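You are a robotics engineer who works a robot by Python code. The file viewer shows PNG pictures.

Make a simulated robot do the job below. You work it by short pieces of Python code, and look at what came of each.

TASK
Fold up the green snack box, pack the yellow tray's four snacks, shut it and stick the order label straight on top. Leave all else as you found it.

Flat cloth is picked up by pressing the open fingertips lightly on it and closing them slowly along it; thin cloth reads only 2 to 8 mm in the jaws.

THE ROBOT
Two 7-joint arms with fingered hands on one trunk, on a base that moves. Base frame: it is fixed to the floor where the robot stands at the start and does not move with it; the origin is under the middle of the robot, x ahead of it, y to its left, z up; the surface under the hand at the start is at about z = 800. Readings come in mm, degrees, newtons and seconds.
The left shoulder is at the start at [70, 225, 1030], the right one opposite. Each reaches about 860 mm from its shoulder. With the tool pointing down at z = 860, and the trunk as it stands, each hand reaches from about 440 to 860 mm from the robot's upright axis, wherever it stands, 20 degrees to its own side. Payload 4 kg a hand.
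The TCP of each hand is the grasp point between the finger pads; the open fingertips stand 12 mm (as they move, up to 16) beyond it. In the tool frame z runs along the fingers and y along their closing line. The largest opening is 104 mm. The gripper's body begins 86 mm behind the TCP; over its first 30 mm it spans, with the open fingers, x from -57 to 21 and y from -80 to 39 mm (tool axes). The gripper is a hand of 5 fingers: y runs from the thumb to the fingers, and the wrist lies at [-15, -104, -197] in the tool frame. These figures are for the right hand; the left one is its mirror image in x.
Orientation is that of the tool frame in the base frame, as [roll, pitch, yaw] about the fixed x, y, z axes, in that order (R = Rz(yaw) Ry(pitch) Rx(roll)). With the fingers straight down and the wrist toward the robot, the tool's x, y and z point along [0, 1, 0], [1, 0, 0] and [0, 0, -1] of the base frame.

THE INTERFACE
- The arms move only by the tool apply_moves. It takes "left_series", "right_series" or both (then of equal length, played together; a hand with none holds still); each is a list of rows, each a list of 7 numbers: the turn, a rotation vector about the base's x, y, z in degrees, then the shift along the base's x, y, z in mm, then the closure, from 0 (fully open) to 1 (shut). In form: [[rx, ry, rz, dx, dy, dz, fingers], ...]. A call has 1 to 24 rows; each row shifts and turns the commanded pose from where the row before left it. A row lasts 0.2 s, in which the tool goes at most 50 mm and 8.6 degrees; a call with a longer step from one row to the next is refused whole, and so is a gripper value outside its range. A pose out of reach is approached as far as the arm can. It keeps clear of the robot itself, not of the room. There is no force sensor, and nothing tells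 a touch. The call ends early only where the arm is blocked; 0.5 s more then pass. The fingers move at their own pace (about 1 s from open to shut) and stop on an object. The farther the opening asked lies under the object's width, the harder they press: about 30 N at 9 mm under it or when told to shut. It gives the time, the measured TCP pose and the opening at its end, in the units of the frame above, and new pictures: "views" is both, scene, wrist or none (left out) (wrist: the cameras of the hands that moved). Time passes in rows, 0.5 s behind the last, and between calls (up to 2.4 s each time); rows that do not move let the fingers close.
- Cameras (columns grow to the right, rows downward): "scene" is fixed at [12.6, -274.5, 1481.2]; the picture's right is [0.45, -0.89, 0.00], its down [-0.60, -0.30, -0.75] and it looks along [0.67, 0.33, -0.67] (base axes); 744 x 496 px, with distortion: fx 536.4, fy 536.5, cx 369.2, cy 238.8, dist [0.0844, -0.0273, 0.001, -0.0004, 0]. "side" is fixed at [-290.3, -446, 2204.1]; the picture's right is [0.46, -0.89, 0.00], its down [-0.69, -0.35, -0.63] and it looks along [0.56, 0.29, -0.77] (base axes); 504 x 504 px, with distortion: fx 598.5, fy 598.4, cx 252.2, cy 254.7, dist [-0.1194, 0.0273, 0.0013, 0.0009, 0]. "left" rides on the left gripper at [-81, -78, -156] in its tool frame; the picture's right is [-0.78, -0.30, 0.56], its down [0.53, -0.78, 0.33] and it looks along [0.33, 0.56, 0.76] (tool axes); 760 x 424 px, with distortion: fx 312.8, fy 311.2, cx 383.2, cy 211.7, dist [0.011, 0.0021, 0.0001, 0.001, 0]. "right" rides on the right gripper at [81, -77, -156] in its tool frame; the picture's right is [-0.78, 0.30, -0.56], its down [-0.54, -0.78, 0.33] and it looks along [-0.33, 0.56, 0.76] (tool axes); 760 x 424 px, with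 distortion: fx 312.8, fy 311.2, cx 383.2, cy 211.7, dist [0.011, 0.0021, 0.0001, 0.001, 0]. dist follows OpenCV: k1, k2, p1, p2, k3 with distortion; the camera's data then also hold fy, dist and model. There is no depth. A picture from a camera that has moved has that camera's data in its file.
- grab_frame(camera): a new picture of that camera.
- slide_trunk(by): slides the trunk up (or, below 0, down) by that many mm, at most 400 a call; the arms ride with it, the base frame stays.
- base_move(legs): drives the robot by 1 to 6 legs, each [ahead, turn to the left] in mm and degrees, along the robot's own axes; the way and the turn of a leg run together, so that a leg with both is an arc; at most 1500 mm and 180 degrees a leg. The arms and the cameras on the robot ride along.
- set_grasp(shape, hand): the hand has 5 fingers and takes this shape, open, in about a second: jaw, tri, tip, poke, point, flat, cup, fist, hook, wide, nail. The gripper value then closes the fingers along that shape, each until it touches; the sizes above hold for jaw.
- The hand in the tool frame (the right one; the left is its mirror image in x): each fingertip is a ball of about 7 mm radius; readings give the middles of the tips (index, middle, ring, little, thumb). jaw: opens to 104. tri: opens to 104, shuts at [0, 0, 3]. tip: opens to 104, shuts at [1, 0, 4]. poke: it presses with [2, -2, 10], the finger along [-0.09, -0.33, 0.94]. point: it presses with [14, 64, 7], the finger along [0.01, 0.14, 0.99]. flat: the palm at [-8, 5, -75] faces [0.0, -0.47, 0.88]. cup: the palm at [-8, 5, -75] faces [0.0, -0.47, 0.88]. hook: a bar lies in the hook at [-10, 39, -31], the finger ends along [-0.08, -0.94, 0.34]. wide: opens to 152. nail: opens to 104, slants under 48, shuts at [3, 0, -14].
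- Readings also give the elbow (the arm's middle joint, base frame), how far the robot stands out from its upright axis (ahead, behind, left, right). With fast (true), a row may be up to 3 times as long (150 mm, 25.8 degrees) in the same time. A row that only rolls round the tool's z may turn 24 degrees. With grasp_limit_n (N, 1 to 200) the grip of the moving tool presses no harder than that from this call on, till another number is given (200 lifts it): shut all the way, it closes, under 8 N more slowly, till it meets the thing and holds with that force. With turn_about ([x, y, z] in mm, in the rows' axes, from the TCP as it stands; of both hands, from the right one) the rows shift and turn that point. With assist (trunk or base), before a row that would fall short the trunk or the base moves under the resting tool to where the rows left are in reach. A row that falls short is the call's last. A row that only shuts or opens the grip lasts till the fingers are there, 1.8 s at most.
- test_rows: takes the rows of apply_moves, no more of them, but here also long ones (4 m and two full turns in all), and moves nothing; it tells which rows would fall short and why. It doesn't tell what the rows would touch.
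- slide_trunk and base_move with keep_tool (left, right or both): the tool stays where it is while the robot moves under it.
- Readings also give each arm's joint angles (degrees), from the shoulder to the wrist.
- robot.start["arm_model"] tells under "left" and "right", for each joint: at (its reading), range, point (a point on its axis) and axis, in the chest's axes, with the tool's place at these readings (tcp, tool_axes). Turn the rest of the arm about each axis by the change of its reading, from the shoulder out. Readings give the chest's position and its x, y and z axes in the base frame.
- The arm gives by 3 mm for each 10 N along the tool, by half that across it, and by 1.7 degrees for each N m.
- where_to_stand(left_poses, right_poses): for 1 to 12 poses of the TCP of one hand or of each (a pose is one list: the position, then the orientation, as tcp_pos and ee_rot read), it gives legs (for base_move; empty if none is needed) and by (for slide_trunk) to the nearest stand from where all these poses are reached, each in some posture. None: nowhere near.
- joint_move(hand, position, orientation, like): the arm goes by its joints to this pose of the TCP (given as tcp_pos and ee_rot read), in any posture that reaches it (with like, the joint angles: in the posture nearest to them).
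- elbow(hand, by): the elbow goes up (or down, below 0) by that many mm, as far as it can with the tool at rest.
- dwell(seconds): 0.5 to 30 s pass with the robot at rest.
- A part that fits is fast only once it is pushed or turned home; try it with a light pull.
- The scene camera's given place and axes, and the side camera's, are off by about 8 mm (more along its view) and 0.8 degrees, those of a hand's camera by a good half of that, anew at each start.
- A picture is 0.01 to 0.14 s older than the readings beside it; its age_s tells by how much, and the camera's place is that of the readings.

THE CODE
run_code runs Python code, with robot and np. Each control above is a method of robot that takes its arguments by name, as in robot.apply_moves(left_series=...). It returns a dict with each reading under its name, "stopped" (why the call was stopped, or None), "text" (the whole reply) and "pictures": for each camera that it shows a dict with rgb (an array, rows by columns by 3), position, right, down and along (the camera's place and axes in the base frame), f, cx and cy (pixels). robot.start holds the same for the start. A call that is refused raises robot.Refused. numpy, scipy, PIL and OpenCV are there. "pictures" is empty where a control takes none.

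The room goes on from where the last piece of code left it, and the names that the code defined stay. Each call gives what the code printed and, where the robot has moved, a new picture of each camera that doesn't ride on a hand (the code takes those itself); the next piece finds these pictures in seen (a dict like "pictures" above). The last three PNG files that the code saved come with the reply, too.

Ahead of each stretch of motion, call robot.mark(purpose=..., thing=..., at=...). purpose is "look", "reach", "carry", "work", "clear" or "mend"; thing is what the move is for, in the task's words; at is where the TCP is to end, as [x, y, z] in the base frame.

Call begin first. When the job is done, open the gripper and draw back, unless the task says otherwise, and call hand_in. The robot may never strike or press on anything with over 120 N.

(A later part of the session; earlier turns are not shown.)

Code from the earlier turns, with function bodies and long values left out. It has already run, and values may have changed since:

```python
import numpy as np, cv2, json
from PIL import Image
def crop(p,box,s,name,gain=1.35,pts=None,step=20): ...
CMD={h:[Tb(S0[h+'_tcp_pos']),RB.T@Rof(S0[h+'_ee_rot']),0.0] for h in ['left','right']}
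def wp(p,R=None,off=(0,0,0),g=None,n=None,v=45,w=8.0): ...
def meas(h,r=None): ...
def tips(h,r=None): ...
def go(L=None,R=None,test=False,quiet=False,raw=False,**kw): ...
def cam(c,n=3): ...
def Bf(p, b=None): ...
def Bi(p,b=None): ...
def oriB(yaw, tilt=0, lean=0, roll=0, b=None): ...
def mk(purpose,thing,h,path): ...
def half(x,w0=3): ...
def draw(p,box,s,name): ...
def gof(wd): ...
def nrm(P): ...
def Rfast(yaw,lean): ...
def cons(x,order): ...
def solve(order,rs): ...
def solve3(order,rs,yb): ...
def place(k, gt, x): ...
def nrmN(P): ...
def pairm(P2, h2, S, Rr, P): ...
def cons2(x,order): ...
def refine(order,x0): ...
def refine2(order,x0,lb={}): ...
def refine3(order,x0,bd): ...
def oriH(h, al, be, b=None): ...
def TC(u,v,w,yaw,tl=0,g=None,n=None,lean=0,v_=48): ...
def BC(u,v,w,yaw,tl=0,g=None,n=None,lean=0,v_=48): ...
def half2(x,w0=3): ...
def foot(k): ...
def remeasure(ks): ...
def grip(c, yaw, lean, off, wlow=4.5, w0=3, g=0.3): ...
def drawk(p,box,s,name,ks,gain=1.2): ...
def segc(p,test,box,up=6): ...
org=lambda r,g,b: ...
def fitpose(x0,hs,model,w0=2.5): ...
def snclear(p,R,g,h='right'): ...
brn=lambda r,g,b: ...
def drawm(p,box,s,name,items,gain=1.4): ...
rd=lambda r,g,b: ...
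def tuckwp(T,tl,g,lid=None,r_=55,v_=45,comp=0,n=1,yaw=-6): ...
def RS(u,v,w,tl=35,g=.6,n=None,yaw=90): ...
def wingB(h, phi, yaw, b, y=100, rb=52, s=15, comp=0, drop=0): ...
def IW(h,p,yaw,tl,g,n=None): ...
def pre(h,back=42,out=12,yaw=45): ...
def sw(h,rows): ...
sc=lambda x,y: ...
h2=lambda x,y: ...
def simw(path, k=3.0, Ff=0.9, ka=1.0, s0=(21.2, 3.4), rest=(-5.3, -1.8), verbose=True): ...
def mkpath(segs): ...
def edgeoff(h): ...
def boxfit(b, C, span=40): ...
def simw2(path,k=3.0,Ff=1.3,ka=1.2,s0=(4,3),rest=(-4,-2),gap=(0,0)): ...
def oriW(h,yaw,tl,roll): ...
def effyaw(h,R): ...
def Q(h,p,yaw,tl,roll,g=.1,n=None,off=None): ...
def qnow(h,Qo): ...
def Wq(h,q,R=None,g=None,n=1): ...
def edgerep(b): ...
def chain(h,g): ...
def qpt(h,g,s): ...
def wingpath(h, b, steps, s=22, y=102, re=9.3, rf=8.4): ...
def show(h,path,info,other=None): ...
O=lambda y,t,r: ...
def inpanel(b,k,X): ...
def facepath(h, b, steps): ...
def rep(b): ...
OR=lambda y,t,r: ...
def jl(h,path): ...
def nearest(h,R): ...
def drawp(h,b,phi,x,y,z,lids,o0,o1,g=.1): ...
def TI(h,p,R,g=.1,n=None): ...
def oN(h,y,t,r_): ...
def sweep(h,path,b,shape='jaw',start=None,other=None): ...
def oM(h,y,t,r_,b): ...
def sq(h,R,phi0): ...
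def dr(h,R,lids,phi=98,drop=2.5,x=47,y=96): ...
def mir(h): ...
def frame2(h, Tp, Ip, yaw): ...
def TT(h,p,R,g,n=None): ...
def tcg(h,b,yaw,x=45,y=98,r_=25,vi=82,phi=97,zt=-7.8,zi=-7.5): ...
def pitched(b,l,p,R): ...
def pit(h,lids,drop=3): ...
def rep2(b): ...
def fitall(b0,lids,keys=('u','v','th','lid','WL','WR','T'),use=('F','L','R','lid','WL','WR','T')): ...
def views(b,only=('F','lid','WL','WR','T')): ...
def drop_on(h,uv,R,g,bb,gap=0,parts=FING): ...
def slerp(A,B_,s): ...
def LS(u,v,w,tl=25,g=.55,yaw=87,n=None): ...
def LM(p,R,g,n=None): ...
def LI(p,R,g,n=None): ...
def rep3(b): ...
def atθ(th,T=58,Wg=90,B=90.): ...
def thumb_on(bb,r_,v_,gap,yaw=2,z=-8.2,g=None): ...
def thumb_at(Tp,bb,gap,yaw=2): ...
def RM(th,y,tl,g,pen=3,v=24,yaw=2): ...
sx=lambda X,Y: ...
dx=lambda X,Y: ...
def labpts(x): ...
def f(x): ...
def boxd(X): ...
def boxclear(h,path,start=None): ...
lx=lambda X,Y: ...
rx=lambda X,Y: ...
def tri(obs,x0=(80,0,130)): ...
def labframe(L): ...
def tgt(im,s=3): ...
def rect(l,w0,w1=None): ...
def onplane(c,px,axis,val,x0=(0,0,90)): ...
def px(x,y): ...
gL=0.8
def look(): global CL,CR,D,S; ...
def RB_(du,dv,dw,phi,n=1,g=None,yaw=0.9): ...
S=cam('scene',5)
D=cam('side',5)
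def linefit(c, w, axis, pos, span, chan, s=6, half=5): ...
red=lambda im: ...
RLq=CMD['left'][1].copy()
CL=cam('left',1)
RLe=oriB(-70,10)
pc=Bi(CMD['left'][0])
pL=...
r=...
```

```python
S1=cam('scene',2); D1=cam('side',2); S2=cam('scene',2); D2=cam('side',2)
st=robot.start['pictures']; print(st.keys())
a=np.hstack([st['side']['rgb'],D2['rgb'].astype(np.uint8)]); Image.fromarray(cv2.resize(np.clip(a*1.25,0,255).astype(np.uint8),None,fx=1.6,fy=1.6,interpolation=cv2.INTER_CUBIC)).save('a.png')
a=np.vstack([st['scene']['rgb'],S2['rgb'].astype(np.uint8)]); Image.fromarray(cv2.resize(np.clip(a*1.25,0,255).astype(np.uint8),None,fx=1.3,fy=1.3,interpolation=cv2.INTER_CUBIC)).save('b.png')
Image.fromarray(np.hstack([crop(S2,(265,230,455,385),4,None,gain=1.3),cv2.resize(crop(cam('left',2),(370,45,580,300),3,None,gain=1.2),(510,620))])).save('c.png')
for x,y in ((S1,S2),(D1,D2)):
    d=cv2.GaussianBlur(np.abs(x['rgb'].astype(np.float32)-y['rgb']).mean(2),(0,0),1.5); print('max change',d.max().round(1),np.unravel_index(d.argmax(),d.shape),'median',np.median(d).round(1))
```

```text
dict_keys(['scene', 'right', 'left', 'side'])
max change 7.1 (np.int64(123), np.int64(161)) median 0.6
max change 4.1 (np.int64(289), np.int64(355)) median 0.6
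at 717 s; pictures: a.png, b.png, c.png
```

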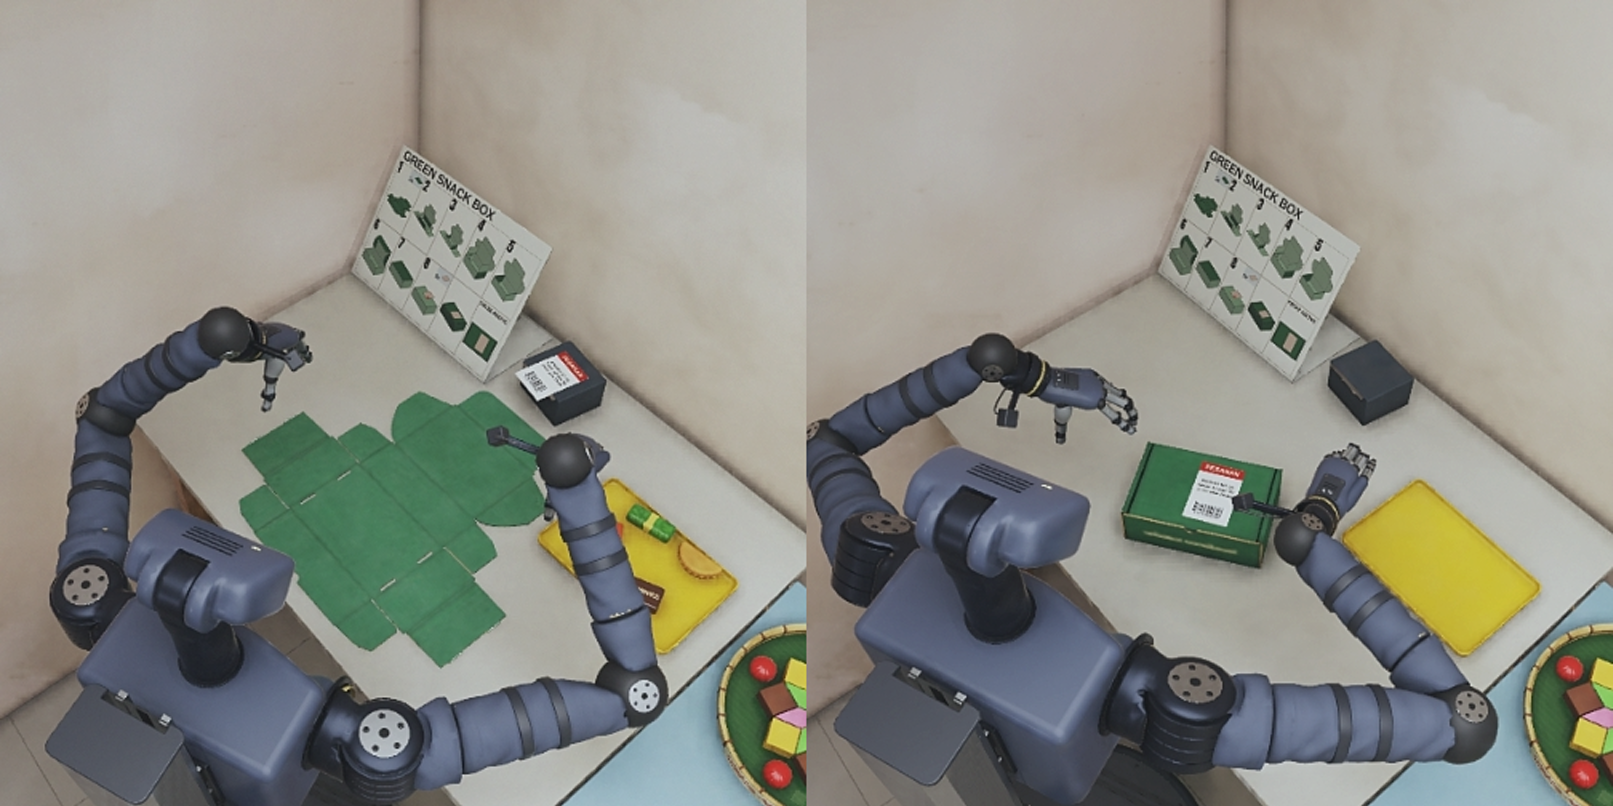

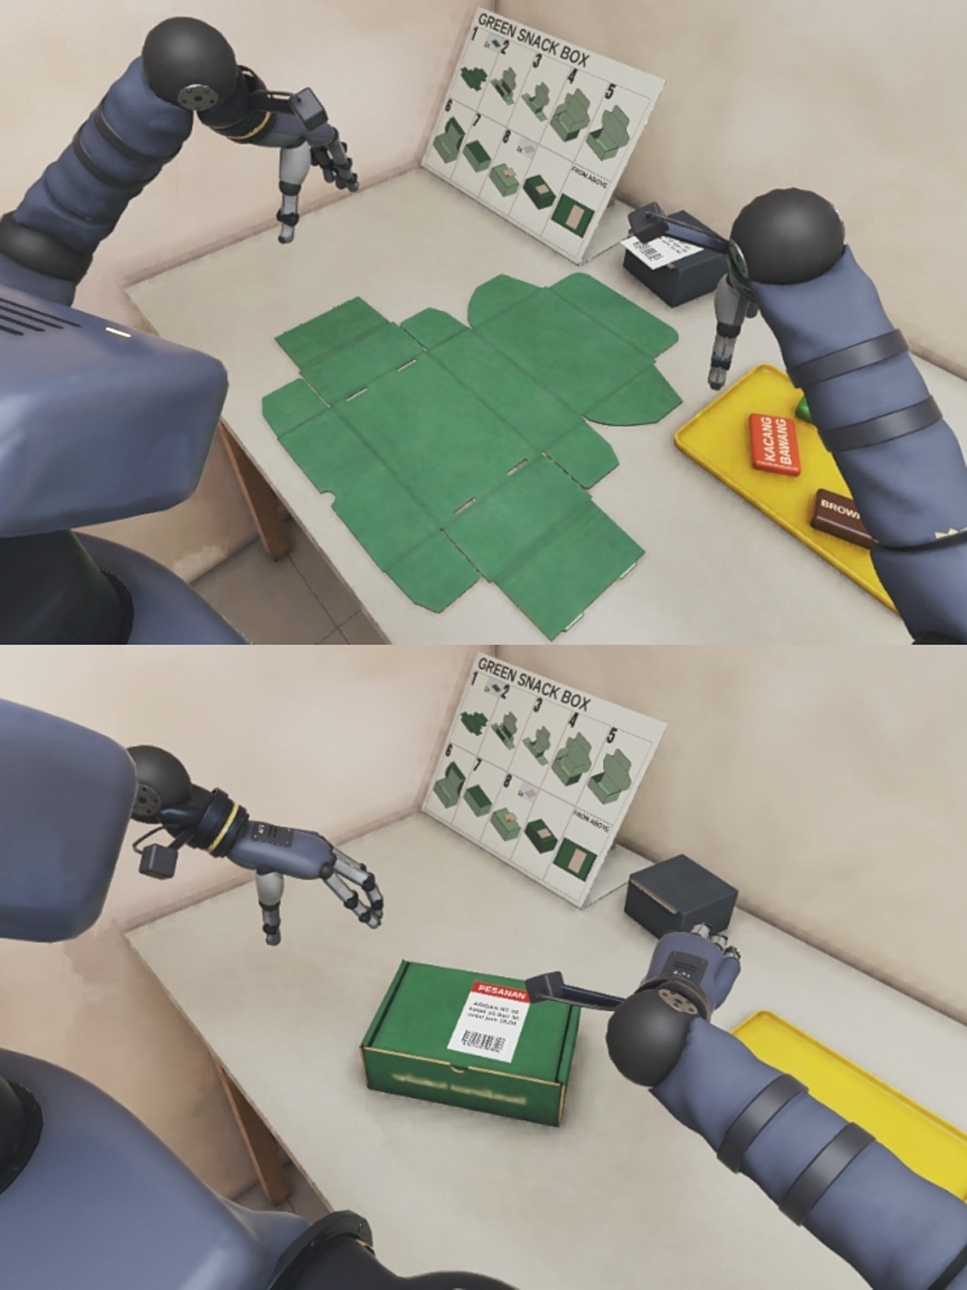

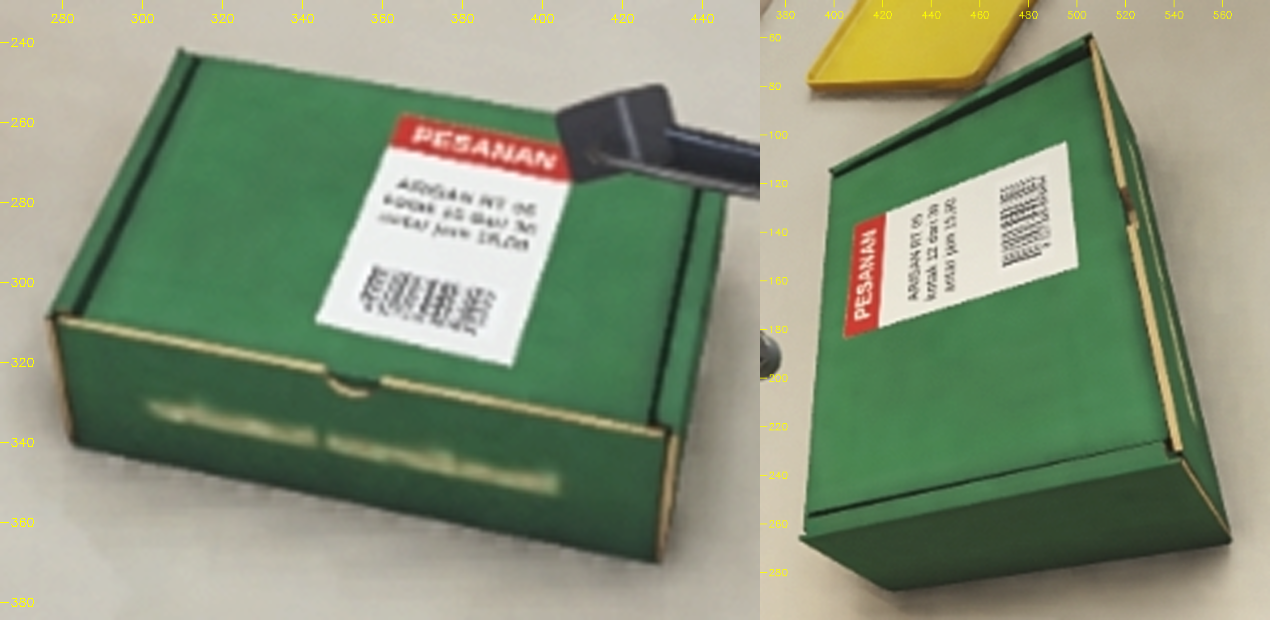

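Request:
hand_in()

```text
Handed in.
```

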